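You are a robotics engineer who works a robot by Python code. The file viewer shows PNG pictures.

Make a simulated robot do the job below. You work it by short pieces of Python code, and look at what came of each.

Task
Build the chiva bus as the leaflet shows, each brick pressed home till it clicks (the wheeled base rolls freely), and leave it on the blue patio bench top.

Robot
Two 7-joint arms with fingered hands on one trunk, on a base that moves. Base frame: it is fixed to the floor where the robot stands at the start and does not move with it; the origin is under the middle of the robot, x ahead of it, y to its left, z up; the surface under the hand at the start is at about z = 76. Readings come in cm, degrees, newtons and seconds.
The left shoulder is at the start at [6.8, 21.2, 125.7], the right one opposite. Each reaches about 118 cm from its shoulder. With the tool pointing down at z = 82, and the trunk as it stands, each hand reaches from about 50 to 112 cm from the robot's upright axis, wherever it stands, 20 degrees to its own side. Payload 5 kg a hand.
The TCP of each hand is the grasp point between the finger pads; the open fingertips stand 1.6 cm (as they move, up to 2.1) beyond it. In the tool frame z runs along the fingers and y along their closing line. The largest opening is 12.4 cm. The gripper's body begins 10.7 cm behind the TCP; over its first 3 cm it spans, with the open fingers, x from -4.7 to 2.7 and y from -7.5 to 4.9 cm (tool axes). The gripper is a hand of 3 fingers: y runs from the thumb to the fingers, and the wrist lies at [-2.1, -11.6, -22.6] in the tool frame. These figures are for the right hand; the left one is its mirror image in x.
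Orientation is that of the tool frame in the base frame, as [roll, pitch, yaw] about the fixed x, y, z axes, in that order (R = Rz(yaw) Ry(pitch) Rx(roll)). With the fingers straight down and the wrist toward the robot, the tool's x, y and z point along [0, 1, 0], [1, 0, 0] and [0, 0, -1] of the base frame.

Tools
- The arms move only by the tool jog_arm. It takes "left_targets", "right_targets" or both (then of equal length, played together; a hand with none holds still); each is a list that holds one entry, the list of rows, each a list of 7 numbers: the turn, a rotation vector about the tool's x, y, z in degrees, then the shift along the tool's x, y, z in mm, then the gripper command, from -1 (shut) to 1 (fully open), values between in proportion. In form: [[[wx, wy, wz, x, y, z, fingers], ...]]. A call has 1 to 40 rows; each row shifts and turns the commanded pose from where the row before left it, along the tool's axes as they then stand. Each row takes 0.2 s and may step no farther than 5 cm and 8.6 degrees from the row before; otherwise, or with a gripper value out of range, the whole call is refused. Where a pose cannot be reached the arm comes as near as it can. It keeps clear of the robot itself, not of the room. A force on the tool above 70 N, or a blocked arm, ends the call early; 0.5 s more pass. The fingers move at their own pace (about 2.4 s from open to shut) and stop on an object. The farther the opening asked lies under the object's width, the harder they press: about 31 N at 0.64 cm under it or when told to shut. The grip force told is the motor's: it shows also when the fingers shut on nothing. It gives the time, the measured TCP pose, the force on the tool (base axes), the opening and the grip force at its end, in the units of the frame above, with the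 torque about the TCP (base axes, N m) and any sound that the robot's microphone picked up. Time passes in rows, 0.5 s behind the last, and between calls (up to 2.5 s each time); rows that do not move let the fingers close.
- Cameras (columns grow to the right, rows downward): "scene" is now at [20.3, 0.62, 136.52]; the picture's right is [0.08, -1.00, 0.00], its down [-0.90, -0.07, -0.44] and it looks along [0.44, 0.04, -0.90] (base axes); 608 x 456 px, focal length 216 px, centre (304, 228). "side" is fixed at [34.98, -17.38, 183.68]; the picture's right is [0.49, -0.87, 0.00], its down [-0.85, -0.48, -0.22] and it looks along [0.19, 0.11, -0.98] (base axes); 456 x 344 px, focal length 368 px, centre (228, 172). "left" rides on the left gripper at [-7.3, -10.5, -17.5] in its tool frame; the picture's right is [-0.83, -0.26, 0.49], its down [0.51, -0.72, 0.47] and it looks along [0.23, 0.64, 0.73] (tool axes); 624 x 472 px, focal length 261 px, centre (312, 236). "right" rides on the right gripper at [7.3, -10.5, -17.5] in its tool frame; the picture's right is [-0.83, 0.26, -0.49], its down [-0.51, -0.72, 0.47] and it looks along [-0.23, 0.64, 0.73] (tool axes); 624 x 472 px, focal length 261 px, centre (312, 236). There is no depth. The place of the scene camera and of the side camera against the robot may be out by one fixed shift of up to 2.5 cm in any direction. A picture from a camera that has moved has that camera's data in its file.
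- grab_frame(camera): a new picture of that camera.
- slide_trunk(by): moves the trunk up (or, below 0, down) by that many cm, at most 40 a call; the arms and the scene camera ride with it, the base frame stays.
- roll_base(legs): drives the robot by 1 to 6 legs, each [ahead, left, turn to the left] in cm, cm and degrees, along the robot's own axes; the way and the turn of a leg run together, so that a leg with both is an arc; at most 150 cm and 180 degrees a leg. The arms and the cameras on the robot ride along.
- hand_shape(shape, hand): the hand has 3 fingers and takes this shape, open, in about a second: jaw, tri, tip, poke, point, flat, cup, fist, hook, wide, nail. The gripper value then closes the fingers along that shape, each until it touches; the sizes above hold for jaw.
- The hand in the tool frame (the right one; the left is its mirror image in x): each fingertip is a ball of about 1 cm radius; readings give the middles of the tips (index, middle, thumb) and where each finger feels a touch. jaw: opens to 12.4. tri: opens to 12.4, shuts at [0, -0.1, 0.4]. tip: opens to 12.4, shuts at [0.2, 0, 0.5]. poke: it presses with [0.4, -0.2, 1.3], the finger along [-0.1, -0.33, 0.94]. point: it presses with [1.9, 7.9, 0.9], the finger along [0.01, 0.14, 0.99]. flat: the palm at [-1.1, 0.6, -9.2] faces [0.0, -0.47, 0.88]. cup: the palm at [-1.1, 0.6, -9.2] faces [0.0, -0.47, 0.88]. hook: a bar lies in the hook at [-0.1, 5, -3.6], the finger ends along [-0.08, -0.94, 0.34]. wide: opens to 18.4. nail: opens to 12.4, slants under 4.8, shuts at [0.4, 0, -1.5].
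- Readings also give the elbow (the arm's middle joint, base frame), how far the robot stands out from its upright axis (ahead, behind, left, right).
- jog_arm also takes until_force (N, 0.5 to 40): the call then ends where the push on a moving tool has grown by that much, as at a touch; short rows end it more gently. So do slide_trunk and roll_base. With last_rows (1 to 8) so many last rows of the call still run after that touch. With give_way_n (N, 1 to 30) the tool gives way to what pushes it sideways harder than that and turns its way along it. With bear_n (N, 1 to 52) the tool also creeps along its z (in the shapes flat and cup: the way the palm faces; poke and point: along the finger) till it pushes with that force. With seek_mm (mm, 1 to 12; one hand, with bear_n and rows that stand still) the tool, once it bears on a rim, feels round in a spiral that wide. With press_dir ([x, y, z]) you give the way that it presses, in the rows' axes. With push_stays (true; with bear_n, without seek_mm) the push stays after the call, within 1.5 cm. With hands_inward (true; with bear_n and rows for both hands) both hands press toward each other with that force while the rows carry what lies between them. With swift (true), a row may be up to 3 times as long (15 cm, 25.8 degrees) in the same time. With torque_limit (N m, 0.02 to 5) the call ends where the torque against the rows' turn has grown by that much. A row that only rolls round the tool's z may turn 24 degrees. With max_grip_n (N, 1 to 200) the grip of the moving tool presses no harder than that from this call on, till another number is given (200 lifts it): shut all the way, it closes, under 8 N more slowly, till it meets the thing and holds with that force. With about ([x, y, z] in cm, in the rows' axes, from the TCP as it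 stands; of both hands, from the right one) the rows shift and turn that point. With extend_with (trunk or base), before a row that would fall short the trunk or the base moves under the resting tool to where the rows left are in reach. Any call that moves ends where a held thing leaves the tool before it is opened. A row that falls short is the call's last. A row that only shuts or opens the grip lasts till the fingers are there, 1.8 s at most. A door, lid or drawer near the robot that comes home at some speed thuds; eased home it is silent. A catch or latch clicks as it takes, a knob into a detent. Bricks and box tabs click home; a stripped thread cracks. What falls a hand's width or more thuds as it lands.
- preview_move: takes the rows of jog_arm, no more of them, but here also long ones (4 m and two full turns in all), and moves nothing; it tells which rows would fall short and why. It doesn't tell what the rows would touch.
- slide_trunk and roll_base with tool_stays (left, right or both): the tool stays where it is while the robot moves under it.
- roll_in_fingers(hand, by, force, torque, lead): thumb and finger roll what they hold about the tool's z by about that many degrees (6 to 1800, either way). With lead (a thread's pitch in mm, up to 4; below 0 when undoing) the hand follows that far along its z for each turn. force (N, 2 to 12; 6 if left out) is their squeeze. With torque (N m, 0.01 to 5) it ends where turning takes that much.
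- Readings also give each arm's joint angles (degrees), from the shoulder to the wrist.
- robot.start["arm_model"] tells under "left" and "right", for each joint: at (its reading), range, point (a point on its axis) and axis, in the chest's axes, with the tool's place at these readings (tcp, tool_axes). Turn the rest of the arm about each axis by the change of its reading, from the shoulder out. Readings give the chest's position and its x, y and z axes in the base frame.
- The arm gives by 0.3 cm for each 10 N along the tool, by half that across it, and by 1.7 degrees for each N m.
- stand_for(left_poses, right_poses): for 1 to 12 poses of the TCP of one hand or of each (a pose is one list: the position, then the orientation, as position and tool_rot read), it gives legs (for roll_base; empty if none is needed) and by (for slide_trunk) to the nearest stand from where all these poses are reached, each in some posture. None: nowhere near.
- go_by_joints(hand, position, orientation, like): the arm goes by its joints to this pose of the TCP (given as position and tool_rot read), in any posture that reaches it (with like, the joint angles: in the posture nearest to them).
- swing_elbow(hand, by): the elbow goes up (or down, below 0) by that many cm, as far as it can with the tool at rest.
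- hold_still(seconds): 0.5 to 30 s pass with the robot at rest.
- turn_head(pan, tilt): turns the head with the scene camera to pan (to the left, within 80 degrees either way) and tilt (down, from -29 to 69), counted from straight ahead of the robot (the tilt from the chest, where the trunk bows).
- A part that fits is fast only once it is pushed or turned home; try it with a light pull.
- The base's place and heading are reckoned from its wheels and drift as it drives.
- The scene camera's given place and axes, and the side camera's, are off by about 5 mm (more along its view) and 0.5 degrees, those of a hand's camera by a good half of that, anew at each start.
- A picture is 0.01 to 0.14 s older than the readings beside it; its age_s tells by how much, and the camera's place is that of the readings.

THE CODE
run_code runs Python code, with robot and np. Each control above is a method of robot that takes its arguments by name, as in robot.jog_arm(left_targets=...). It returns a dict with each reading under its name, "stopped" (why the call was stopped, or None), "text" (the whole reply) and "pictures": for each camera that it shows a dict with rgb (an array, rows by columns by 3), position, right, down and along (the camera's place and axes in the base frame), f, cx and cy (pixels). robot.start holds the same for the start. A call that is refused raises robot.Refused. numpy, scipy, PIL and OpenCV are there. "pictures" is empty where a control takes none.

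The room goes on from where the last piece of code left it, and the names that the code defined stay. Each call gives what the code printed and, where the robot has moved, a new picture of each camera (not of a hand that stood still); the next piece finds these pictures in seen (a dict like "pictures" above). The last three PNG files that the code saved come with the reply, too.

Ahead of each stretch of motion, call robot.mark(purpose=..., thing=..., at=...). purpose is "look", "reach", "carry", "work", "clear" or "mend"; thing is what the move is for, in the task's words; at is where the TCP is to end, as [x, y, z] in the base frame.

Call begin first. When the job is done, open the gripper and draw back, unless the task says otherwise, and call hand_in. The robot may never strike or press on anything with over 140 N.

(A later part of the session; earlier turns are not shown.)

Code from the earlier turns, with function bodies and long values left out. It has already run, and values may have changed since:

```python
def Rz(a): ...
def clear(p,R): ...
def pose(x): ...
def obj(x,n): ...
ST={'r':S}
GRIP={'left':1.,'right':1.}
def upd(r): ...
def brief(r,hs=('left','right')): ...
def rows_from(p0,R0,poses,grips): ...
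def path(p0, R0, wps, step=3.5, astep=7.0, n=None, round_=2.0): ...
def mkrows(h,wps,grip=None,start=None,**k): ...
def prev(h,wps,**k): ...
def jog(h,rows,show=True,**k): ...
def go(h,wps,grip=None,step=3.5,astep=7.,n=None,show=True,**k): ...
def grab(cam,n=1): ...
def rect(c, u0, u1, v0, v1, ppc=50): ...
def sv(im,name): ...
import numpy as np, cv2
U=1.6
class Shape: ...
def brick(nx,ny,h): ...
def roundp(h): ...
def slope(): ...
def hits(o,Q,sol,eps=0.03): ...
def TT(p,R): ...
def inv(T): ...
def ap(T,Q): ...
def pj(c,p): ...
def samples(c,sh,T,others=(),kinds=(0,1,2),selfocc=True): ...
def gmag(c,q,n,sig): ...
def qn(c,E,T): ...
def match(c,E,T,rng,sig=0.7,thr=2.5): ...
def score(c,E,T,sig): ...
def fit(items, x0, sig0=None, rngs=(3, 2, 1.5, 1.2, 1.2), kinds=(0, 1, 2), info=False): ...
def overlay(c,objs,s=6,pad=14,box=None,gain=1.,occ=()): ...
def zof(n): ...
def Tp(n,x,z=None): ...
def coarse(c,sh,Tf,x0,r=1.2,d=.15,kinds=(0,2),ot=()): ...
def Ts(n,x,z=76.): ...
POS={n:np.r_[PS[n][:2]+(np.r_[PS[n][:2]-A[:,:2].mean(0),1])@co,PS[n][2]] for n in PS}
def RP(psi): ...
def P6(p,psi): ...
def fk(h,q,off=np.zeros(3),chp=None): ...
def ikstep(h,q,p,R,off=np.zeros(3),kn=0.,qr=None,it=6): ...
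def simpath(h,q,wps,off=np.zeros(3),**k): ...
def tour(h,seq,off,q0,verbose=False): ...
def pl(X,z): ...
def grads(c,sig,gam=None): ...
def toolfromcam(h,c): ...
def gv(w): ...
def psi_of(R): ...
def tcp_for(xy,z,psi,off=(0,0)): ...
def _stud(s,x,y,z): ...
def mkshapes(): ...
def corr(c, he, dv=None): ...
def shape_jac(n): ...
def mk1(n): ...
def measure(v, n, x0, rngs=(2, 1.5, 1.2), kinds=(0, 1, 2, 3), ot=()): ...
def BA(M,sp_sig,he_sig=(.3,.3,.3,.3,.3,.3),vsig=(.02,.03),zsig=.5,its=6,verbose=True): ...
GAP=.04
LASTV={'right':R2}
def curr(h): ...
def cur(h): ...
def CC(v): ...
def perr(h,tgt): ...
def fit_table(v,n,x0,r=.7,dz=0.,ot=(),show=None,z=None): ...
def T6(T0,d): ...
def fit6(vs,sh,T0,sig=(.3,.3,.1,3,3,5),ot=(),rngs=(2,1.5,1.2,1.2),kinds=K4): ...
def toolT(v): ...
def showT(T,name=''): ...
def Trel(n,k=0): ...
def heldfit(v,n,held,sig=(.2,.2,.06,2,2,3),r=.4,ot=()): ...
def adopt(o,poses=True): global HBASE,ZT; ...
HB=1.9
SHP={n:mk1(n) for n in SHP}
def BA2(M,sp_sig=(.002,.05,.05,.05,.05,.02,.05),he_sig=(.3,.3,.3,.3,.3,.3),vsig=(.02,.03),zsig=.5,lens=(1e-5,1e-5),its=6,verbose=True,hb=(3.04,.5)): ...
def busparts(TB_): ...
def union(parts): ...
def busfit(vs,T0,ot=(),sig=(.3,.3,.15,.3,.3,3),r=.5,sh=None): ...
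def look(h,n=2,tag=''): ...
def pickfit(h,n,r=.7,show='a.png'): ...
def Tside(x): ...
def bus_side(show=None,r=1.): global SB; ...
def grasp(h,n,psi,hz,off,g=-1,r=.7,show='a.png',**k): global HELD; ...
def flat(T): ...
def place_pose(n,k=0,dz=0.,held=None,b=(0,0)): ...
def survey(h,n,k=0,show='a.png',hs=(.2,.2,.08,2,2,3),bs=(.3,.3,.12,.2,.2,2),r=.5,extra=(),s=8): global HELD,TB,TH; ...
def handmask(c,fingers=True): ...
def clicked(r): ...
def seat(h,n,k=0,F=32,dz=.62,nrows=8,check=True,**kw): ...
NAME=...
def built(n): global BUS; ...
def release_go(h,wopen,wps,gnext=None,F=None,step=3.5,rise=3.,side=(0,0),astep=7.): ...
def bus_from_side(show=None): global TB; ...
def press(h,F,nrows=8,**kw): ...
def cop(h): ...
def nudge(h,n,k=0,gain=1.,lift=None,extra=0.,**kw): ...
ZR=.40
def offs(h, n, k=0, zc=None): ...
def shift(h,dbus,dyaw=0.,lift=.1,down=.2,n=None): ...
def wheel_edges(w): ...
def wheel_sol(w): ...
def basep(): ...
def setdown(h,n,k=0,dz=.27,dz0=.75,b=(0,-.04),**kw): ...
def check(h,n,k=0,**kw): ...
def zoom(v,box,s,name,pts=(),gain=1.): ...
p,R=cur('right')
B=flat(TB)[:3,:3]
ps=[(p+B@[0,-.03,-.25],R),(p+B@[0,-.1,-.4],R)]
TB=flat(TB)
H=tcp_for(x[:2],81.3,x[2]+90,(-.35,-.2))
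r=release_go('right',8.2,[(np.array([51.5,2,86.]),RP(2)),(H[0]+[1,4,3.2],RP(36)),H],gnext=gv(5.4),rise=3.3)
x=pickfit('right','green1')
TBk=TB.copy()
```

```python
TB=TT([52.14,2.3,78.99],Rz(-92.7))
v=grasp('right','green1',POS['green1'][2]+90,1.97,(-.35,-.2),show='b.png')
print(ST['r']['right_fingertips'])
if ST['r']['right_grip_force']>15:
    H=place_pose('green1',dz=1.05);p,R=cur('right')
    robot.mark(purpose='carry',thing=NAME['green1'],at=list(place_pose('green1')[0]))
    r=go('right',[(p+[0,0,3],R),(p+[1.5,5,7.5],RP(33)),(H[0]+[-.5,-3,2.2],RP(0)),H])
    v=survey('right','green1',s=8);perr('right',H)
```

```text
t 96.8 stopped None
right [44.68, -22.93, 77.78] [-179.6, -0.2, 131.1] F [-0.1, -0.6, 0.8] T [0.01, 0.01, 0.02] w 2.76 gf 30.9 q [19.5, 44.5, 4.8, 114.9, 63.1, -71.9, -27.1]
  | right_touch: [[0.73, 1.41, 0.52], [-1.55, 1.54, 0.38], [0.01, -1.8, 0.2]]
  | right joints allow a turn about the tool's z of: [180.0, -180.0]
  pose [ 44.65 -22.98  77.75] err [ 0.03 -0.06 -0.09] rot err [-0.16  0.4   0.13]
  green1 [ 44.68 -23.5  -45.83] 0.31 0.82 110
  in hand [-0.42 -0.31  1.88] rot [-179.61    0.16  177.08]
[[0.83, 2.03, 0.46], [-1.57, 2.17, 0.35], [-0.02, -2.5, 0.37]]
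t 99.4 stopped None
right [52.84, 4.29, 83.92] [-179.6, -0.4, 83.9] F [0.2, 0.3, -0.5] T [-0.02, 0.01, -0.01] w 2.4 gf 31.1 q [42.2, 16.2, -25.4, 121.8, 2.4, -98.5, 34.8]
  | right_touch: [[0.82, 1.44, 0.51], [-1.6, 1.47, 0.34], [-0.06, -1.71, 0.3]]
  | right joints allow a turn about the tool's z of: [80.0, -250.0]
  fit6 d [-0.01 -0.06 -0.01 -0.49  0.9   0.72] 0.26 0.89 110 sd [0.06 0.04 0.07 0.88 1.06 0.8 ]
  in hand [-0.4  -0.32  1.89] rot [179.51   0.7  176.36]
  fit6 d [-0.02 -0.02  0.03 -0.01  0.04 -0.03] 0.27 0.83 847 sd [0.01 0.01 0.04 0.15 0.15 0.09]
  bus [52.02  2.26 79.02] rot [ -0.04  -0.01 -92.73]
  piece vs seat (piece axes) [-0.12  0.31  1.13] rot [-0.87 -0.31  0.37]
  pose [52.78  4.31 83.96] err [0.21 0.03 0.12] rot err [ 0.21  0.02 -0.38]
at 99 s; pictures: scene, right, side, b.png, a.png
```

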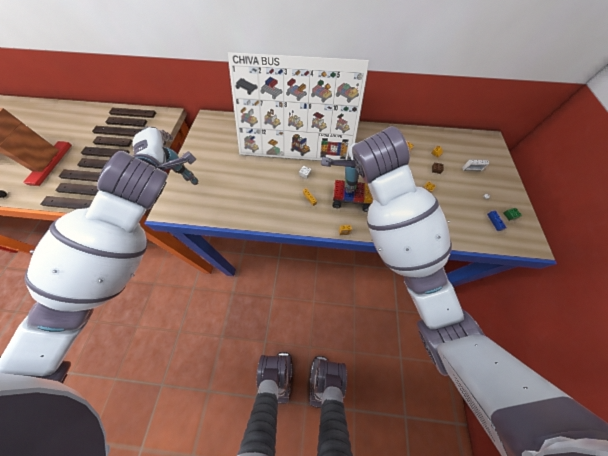

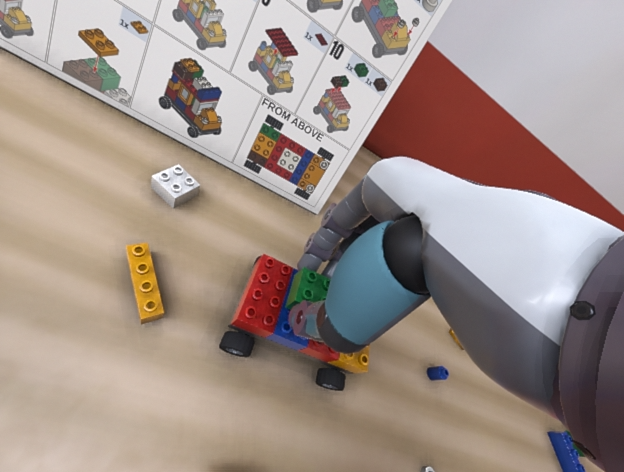

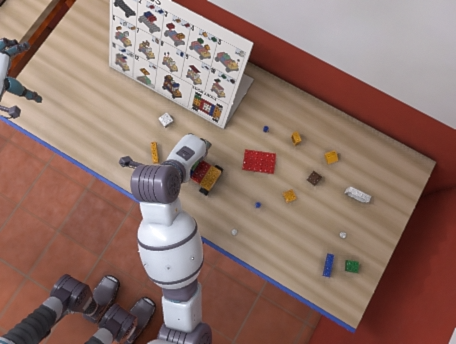

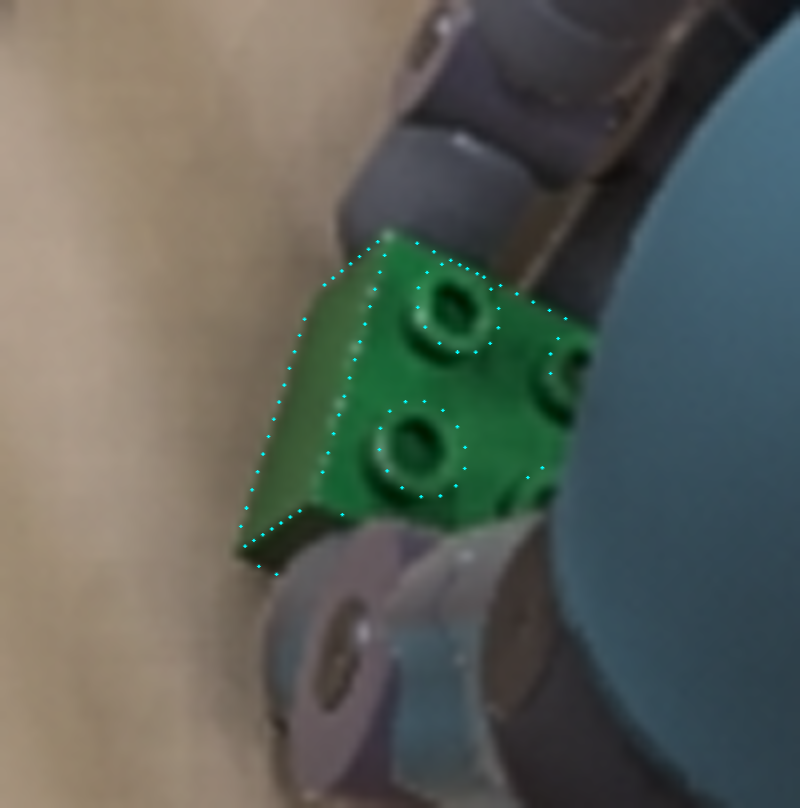

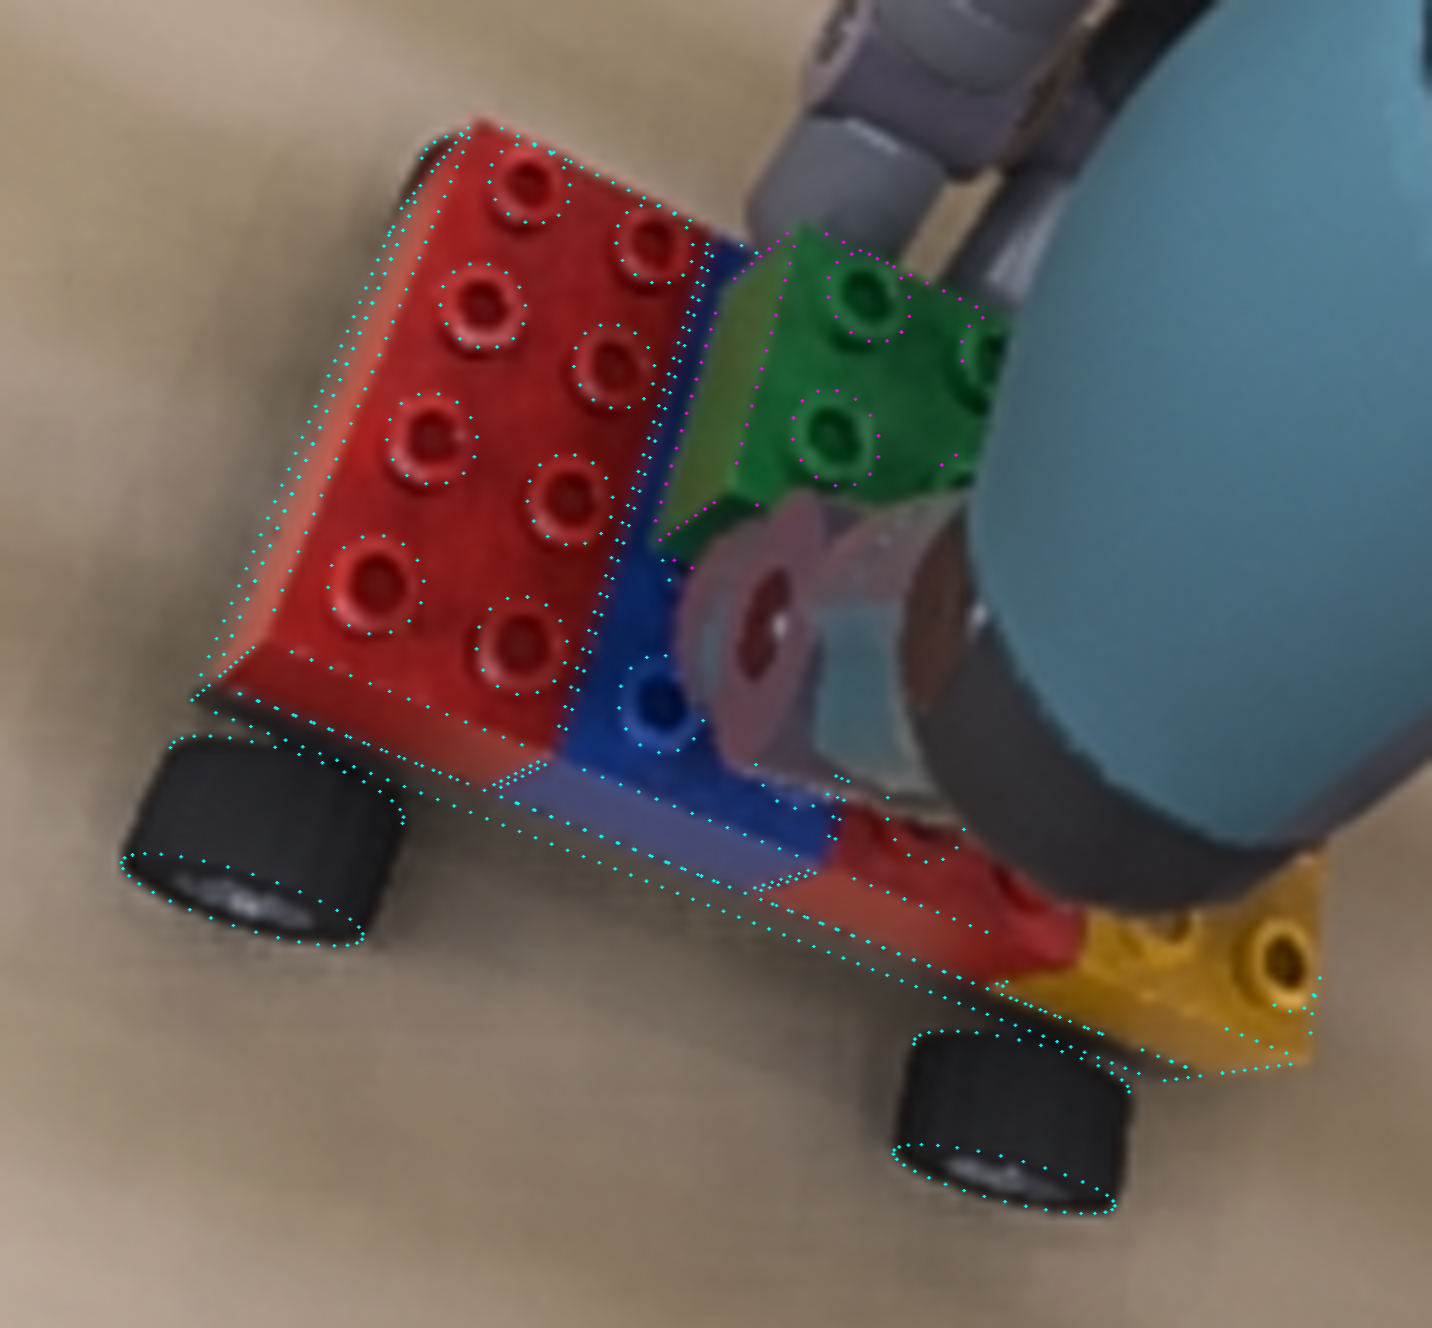

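```python
def inline(d): return abs(d[0])<.075 and -.09<d[1]<.045
d,yw=setdown('right','green1',b=(0,-.02))
if inline(d):
    ok=press('right',24);v=survey('right','green1',hs=(.2,.2,.15,2,2,3),r=.25)
```

```text
t 100.6 stopped None
right [52.46, 4.2, 83.25] [179.4, -0.6, 83.9] F [2.6, -0.1, 2.5] T [0.01, -0.06, -0.01] w 2.4 gf 31.0 q [40.8, 16.7, -25.5, 122.4, 1.6, -96.7, 35.2]
  | right_touch: [[0.92, 1.45, 0.54], [-1.56, 1.57, 0.36], [0.0, -1.65, 0.28]]
  | right joints allow a turn about the tool's z of: [80.0, -250.0]
  fit6 d [ 0.05 -0.01 -0.   -0.46 -0.32  0.85] 0.28 0.87 112 sd [0.06 0.04 0.07 0.91 1.08 0.78]
  in hand [-0.41 -0.26  1.89] rot [179.84   1.14 175.51]
  fit6 d [ 0.05 -0.03  0.   -0.03  0.02  0.35] 0.26 0.81 733 sd [0.01 0.01 0.04 0.14 0.15 0.1 ]
  bus [52.06  2.22 79.02] rot [ -0.02  -0.03 -92.37]
  piece vs seat (piece axes) [-0.04 -0.01  0.4 ] rot [ 0.47 -0.6   0.93]
  contact at (piece axes) [-0.85  0.7 ] F [ 2.6 -0.1  2.5]
  offset [-0.04 -0.01  0.4 ] yaw 0.93
t 102.3 stopped None
right [52.44, 4.23, 83.2] [179.6, -0.9, 83.7] F [-0.7, 0.4, 23.5] T [0.09, 0.37, -0.01] w 2.4 gf 31.6 q [40.7, 16.5, -25.2, 122.1, 1.7, -96.5, 35.3]
  | right_touch: [[0.86, 1.44, 0.45], [-1.57, 1.61, 0.41], [0.11, -2.15, 0.73]]
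  | right joints allow a turn about the tool's z of: [80.0, -250.0]
no click
  fit6 d [-0.   -0.03 -0.01 -0.38  0.31  0.26] 0.28 0.81 111 sd [0.09 0.06 0.12 1.   1.16 0.86]
  in hand [-0.43 -0.26  1.9 ] rot [179.54   1.52 175.25]
  fit6 d [-0.02  0.03  0.04 -0.01  0.03  0.02] 0.26 0.84 738 sd [0.01 0.01 0.04 0.15 0.15 0.1 ]
  bus [52.04  2.25 79.06] rot [ -0.03  -0.01 -92.35]
  piece vs seat (piece axes) [-0.03 -0.    0.31] rot [ 0.11 -0.69  0.97]
at 102 s; pictures: scene, right, side, a.png
```

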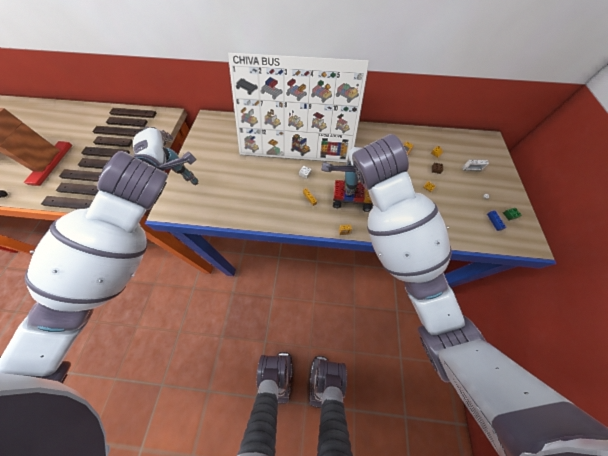

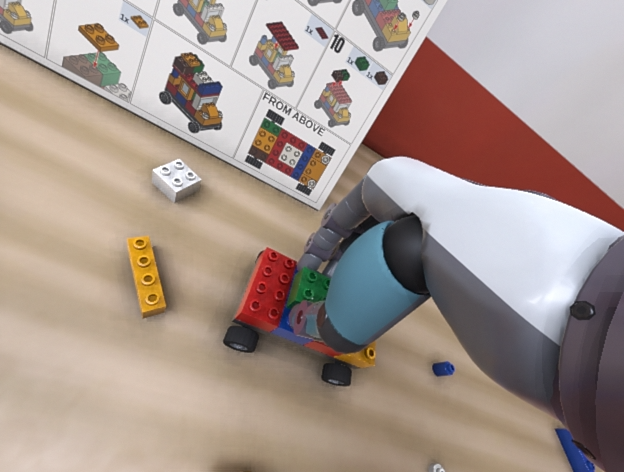

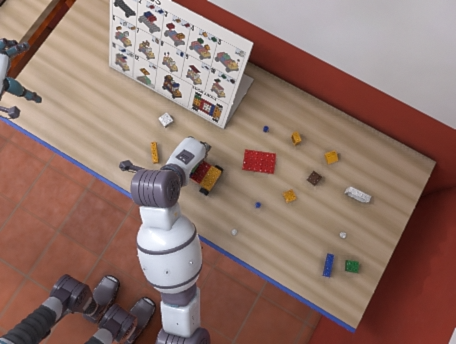

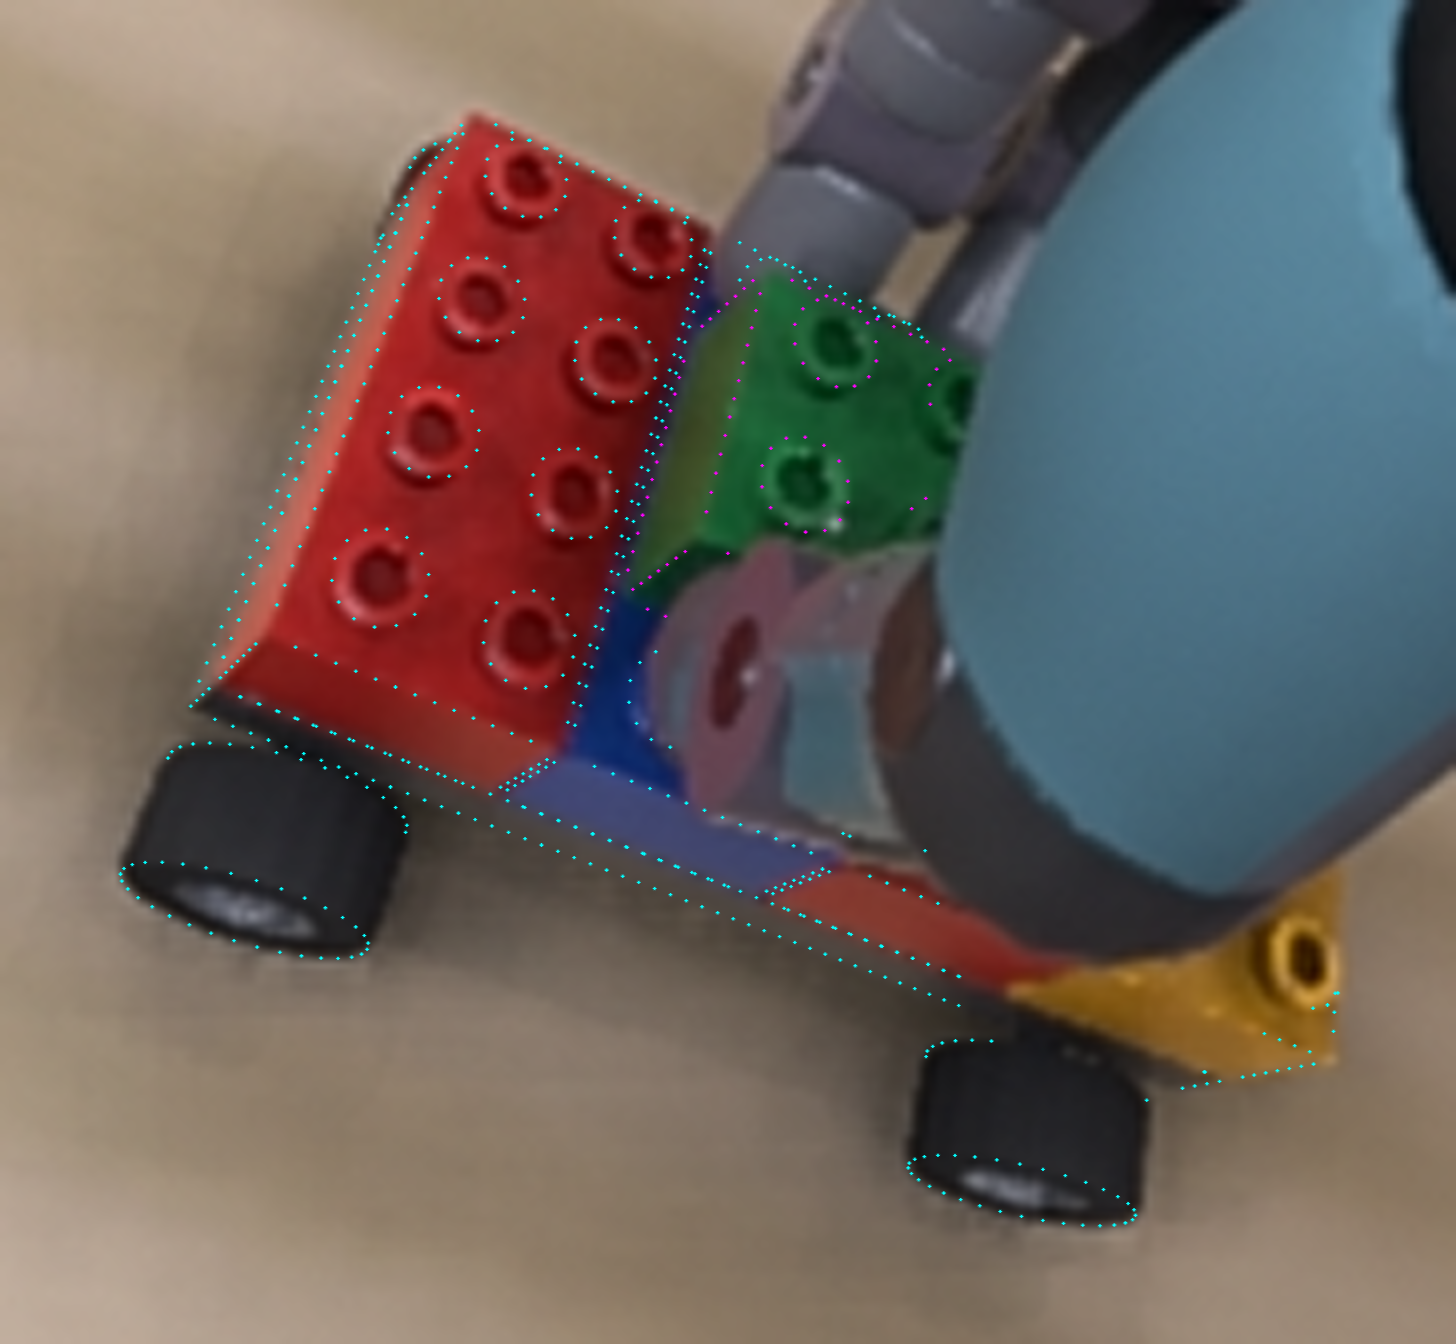

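```python
robot.mark(purpose='mend',thing=NAME['green1'],at=[52.45,4.2,83.65])
TH0=TH.copy();g=gv(4.0)
r=jog('right',[[0,0,0,0,0,-11.,-1],[0,0,0,0,0,0,g],[0,0,0,0,0,-5.5,g],[0,0,0,0,0,0,-1]])
v=look('right');HELD=inv(toolT(v))@TH0
v=survey('right','green1',hs=(.2,.2,.1,2,2,3),r=.25);d,yw=offs('right','green1',zc=ZR);print(r['right_fingertips'])
```

```text
t 105.1 stopped None
right [52.35, 4.08, 83.68] [179.3, -0.7, 83.7] F [1.1, 0.4, 0.7] T [0.02, 0.0, 0.02] w 2.49 gf 30.6 q [40.9, 16.5, -25.3, 122.8, 1.5, -97.3, 35.1]
  | right_touch: [[0.67, 1.38, 0.55], [-1.69, 1.61, 0.39], [-0.01, -1.62, 0.33]]
  | right joints allow a turn about the tool's z of: [80.0, -250.0]
  fit6 d [ 0.04 -0.02 -0.   -0.26 -0.45 -0.28] 0.28 0.79 117 sd [0.07 0.06 0.09 1.06 1.18 0.73]
  in hand [-0.38 -0.28  2.36] rot [179.83   1.55 175.54]
  fit6 d [-0.03 -0.01 -0.06 -0.    0.04 -0.2 ] 0.26 0.83 750 sd [0.01 0.01 0.04 0.15 0.15 0.1 ]
  bus [52.    2.23 79.  ] rot [ -0.04  -0.   -92.55]
  piece vs seat (piece axes) [-0.03 -0.01  0.36] rot [ 0.58 -0.95  0.88]
  offset [-0.05 -0.04  0.4 ] yaw 0.88
[[0.8, 2.02, 0.53], [-1.6, 2.32, 0.3], [0.04, -2.39, 0.32]]
at 105 s; pictures: scene, right, side, a.png
```

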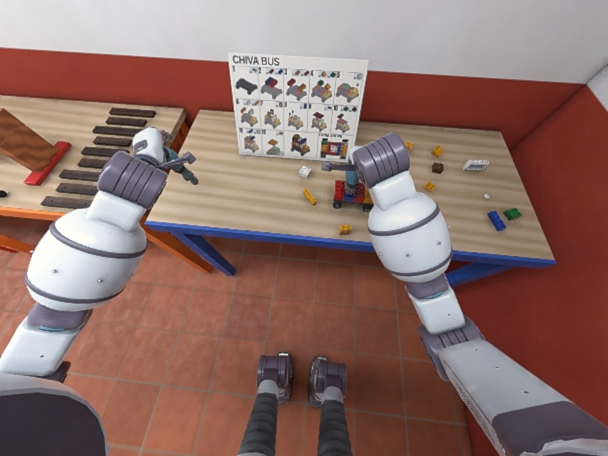

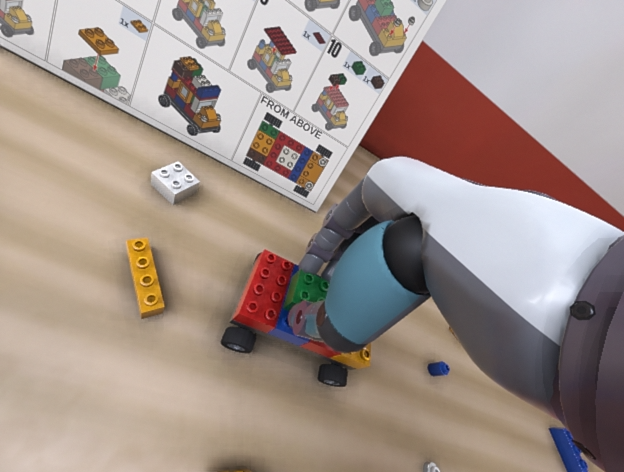

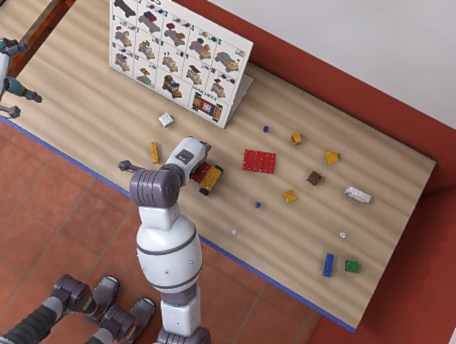

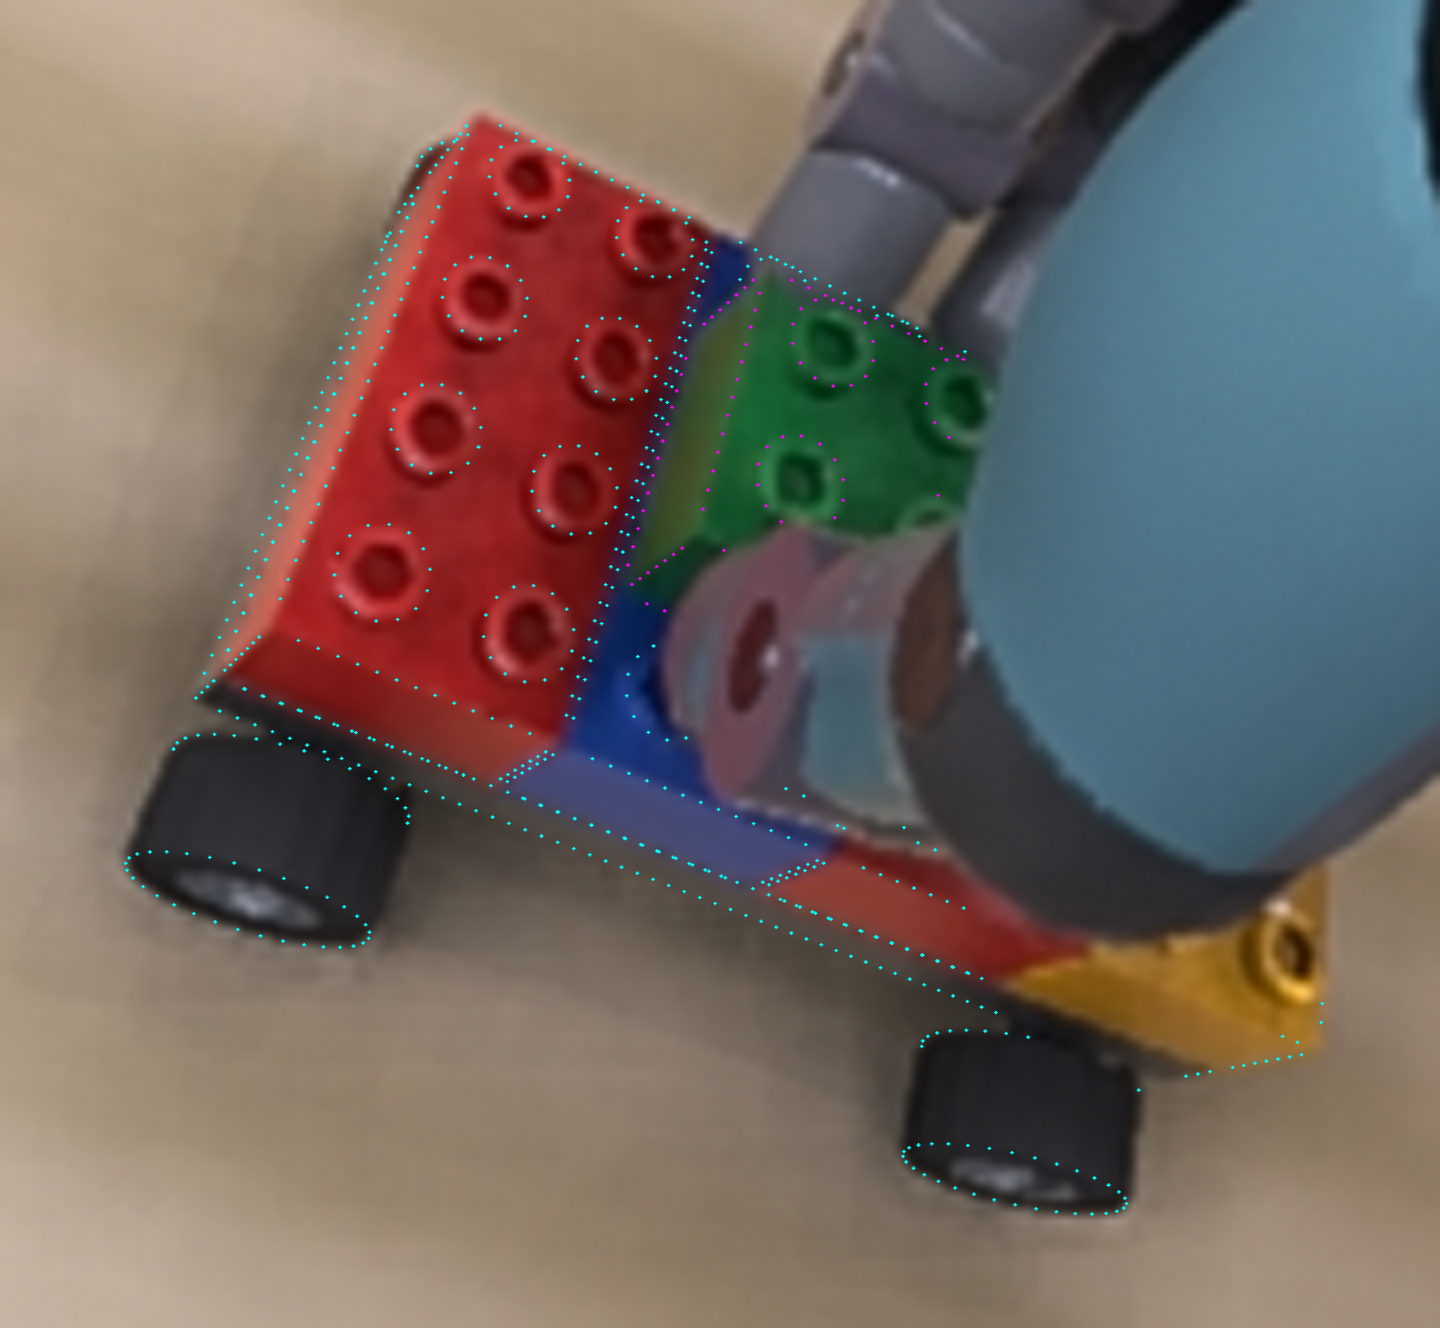

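```python
robot.mark(purpose='work',thing=NAME['green1'],at=[52.35,4.1,83.3])
ok=press('right',24);cop('right');v=survey('right','green1',hs=(.2,.2,.15,2,2,3),r=.25,show=None)
```

```text
t 107.0 stopped None
right [52.47, 4.33, 83.25] [178.9, -0.9, 83.9] F [-3.1, 0.0, 22.4] T [0.08, 0.04, 0.06] w 2.49 gf 31.2 q [40.4, 16.5, -25.2, 122.4, 1.3, -96.1, 35.2]
  | right_touch: [[0.71, 1.38, 0.5], [-1.55, 1.58, 0.34], [0.0, -1.73, 0.26]]
  | right joints allow a turn about the tool's z of: [80.0, -250.0]
  | heard: click
CLICK
  contact at (piece axes) [-0.85  0.53] F [-3.1  0.  22.4]
  fit6 d [-0.03 -0.01 -0.01  0.76  0.25 -0.6 ] 0.24 0.88 121 sd [0.08 0.06 0.12 0.97 1.01 0.71]
  in hand [-0.39 -0.23  2.37] rot [179.57   0.81 176.16]
  fit6 d [-0.   -0.01 -0.03 -0.03  0.01 -0.02] 0.27 0.83 743 sd [0.01 0.01 0.04 0.15 0.15 0.1 ]
  bus [52.07  2.29 78.98] rot [ -0.01  -0.03 -92.56]
  piece vs seat (piece axes) [ 0.    0.05 -0.05] rot [0.68 0.   0.38]
at 107 s; pictures: scene, right, side
```

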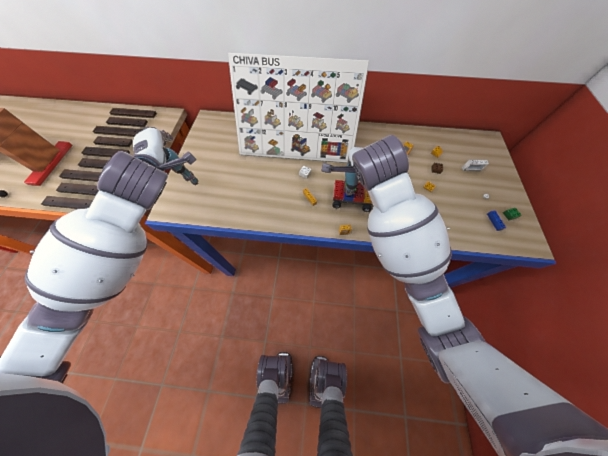

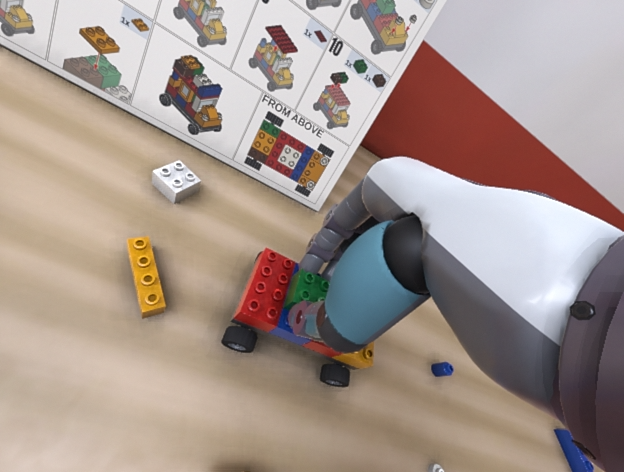

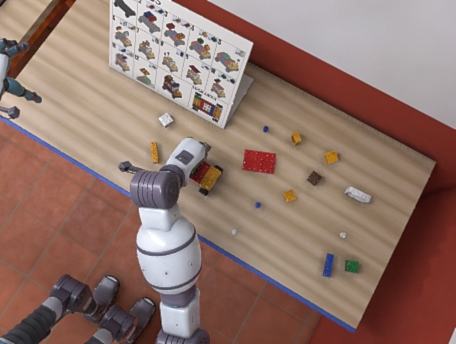

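```python
built('green1');TB=flat(TB)
x=POS['slope'];H=tcp_for(x[:2],81.6,x[2]+90,(0.,-.2));print(x)
robot.mark(purpose='clear',thing=NAME['green1'],at=[53.5,2.5,87.5])
r=release_go('right',5.2,[(np.array([54.,2.,87.6]),RP(-8))],rise=2.8,gnext=gv(7))
r=upd(robot.hand_shape(shape='tip',hand='right'));brief(r,('right',));print(r['right_fingertips']);GRIP['right']=1.
robot.mark(purpose='reach',thing=NAME['slope'],at=list(H[0]-[0,0,3.4]))
r=go('right',[(np.array([60,-9,87.5]),RP(-16)),(H[0]+[-2,3,3.3],RP(-37)),H],grip=gv(5.4));print(r['right_fingertips'])
x=pickfit('right','slope');perr('right',H)
```

```text
[  75.65  -30.22 -130.  ]
t 109.8 stopped None
right [54.06, 2.06, 87.44] [-179.7, 0.3, 81.8] F [-0.4, 0.5, 0.2] T [0.05, 0.0, -0.01] w 6.79 gf 0.1 q [45.2, 16.2, -22.7, 122.5, 3.3, -102.8, 33.5]
  | right joints allow a turn about the tool's z of: [70.0, -250.0]
t 110.7 stopped None
right [54.05, 2.06, 87.42] [-179.8, 0.3, 81.8] F [-0.2, 0.5, -1.0] T [0.02, 0.01, 0.04] w 11.71 gf 0.0 q [45.2, 16.2, -22.7, 122.5, 3.2, -102.8, 33.6]
[[0.07, 7.0, 0.27], [-1.33, -0.37, -5.47], [0.05, -7.19, 0.22]]
t 114.0 stopped None
right [75.69, -30.25, 81.58] [-179.7, 0.1, 50.0] F [-0.1, 0.0, 0.4] T [0.03, 0.0, 0.01] w 5.18 gf 0.0 q [60.4, 22.5, -7.0, 78.2, 0.4, -82.9, 38.9]
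  | right joints allow a turn about the tool's z of: [100.0, -120.0]
[[-0.03, 3.58, 0.49], [-1.23, -0.35, -5.75], [0.0, -3.84, 0.32]]
  slope [  75.72  -29.98 -131.28] 0.27 0.78 152
  pose [ 75.74 -30.26  81.54] err [-0.06  0.09 -0.06] rot err [0.13 0.32 0.09]
at 114 s; pictures: scene, right, side, a.png
```

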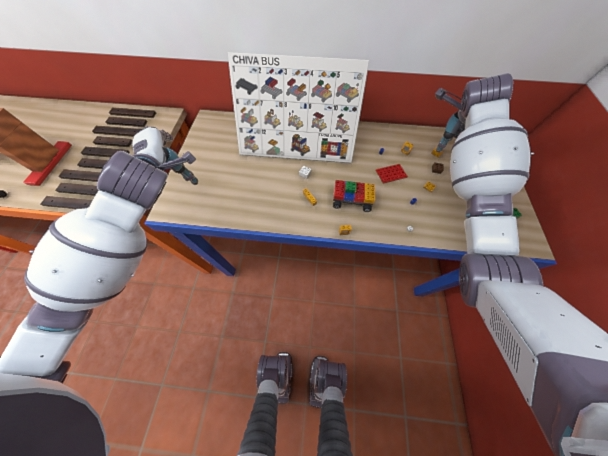

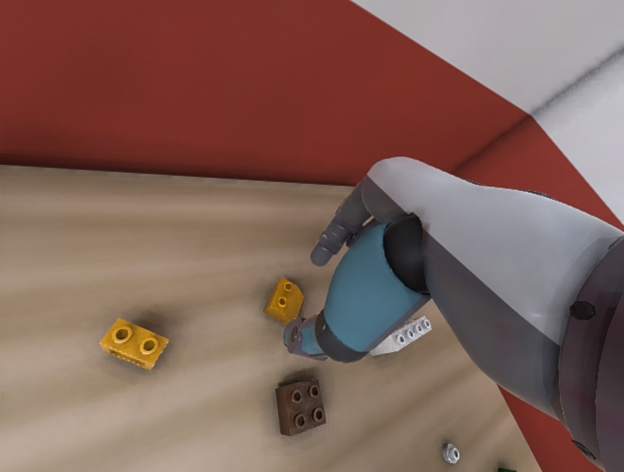

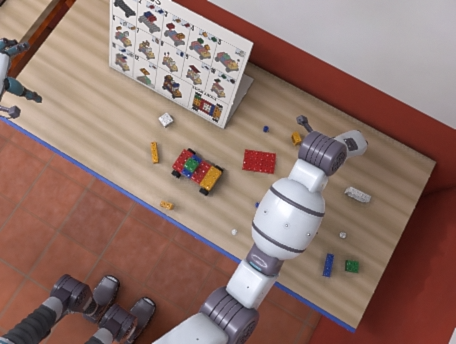

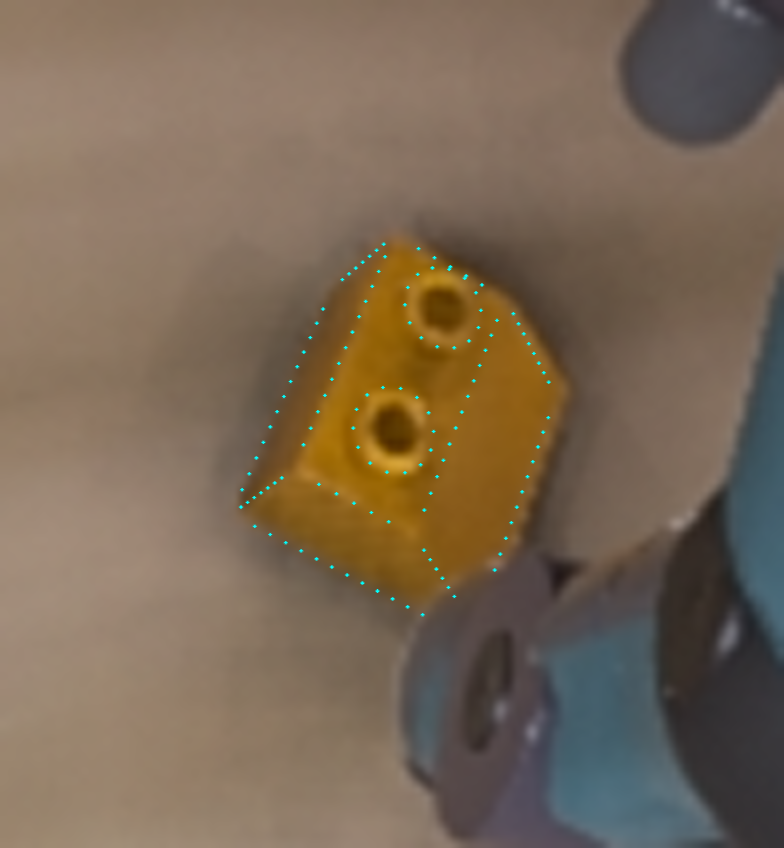

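```python
def slope(l=.62):
    s=Shape();w=U-GAP;n=np.array([HB-l,0,w]);n/=np.linalg.norm(n)
    s.sol.append((np.vstack([np.eye(3),-np.eye(3),n]),np.r_[w,w,HB,w,w,0,n@[0,0,HB]]))
    pr=[(-w,0),(w,0),(w,l),(0,HB),(-w,HB)]
    for i in range(5):
        a,b=pr[i],pr[(i+1)%5]
        s.line((a[0],-w,a[1]),(a[0],w,a[1]),2 if a[1]==0 else 0)
        for y in(-w,w): s.line((a[0],y,a[1]),(b[0],y,b[1]),2 if i==0 else 0)
    s.stud(-.8,-.8,HB);s.stud(-.8,.8,HB);s.dim=(3.2,3.2,HB);return s.done()
SHP['slope']=slope()
POS['slope']=fit_table(LASTV['right'],'slope',POS['slope'],r=.2)
v=grasp('right','slope',POS['slope'][2]+90,2.33,(-.35,-.25),show='b.png');print(ST['r']['right_fingertips'])
T=fit6([v],SHP['slope'],toolT(v)@HELD,(.2,.2,.1,4,4,3));showT(T)
```

```text
slope [  75.72  -29.99 -131.26] 0.28 0.88 152
t 116.6 stopped None
right [76.08, -30.05, 78.53] [179.6, 0.0, 48.7] F [-0.8, -0.5, 0.6] T [-0.05, -0.05, -0.04] w 2.23 gf 30.6 q [59.3, 21.4, -7.4, 75.8, -1.9, -79.6, 41.3]
  | right_touch: [[0.16, 1.47, 0.44], -, [-0.19, -1.57, 0.37]]
  | right joints allow a turn about the tool's z of: [90.0, -120.0]
  pose [ 76.12 -30.02  78.38] err [-0.02 -0.13  0.18] rot err [-0.28 -0.27  0.09]
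  slope [  75.66  -30.28 -124.34] 0.31 0.76 126
  in hand [-0.5  -0.19  2.51] rot [179.62  -0.08 173.17]
[[0.09, 2.09, 0.5], [-1.21, -0.44, -6.29], [-0.36, -2.47, 0.28]]
  fit6 d [ 0.   -0.06  0.02 -1.69  0.3   0.48] 0.24 0.83 126 sd [0.04 0.07 0.09 0.83 1.06 0.96]
   [ 75.66 -30.34  75.89] rot [   0.7    -1.57 -123.87]
at 117 s; pictures: scene, right, side, b.png
```

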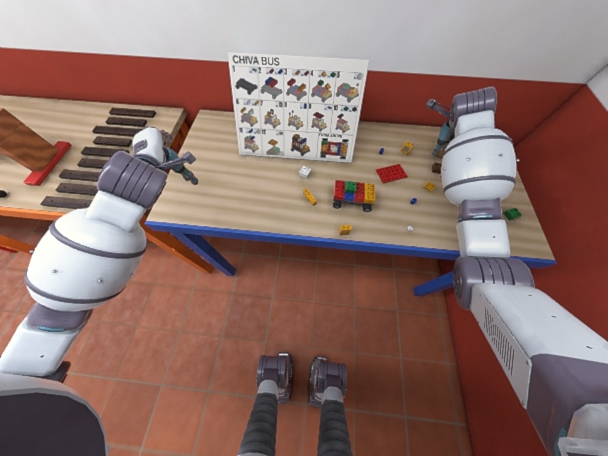

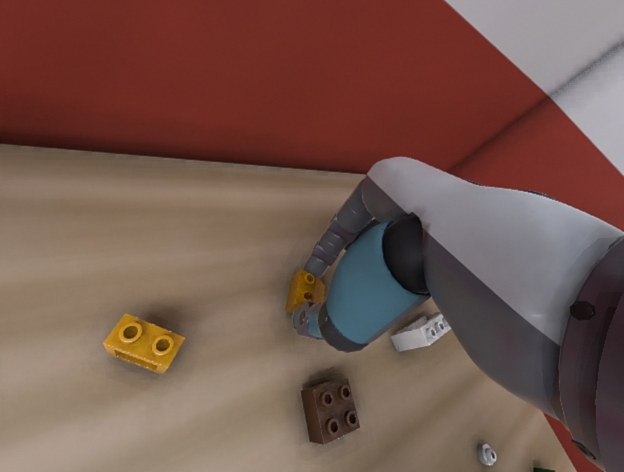

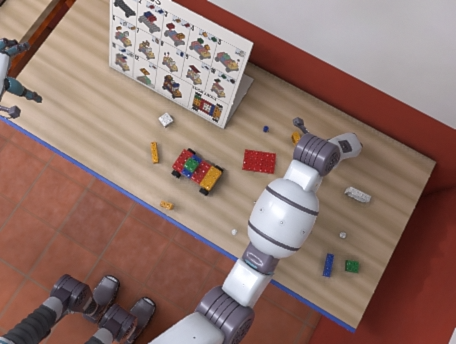

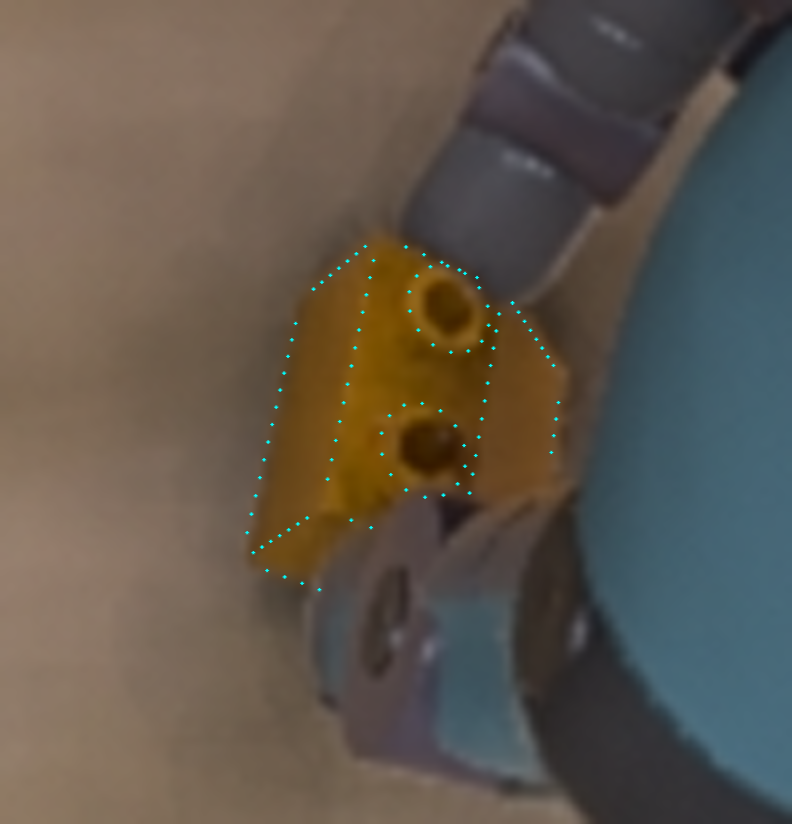

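```python
HELD=inv(toolT(v))@T
H=place_pose('slope',dz=1.1);p,R=cur('right')
robot.mark(purpose='carry',thing=NAME['slope'],at=list(place_pose('slope')[0]))
r=go('right',[(p+[0,0,3],R),(p+[-2.5,3,7.5],RP(-37)),(H[0]+[2,-3,2.],RP(-11)),H])
v=survey('right','slope',s=7,hs=(.2,.2,.08,4,4,4));perr('right',H);print(r['right_fingertips'])
```

```text
t 119.9 stopped None
right [52.06, -1.9, 84.53] [-179.2, -1.5, 79.7] F [0.6, 0.0, 0.3] T [0.01, 0.02, 0.01] w 2.25 gf 30.6 q [39.0, 19.1, -18.3, 124.4, 5.2, -98.6, 34.2]
  | right_touch: [[0.31, 1.5, 0.52], -, [0.23, -1.75, 0.48]]
  | right joints allow a turn about the tool's z of: [80.0, -250.0]
  fit6 d [-0.08 -0.01 -0.    0.54  0.21 -4.4 ] 0.35 0.72 125 sd [0.06 0.04 0.07 0.92 1.21 0.92]
  in hand [-0.15 -0.22  2.51] rot [-179.82    0.92  177.09]
  fit6 d [-0.04  0.02  0.03 -0.1   0.06 -0.36] 0.3 0.83 1339 sd [0.01 0.01 0.03 0.14 0.12 0.08]
  bus [52.01  2.29 79.01] rot [ -0.05  -0.1  -92.93]
  piece vs seat (piece axes) [-0.5  -0.01  1.1 ] rot [-0.44  0.66 -4.31]
  pose [52.05 -1.95 84.54] err [-0.06  0.11  0.04] rot err [ 0.05  0.23 -0.27]
[[0.37, 2.1, 0.55], [-1.13, -0.23, -7.16], [0.18, -2.45, 0.41]]
at 120 s; pictures: scene, right, side, a.png
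```

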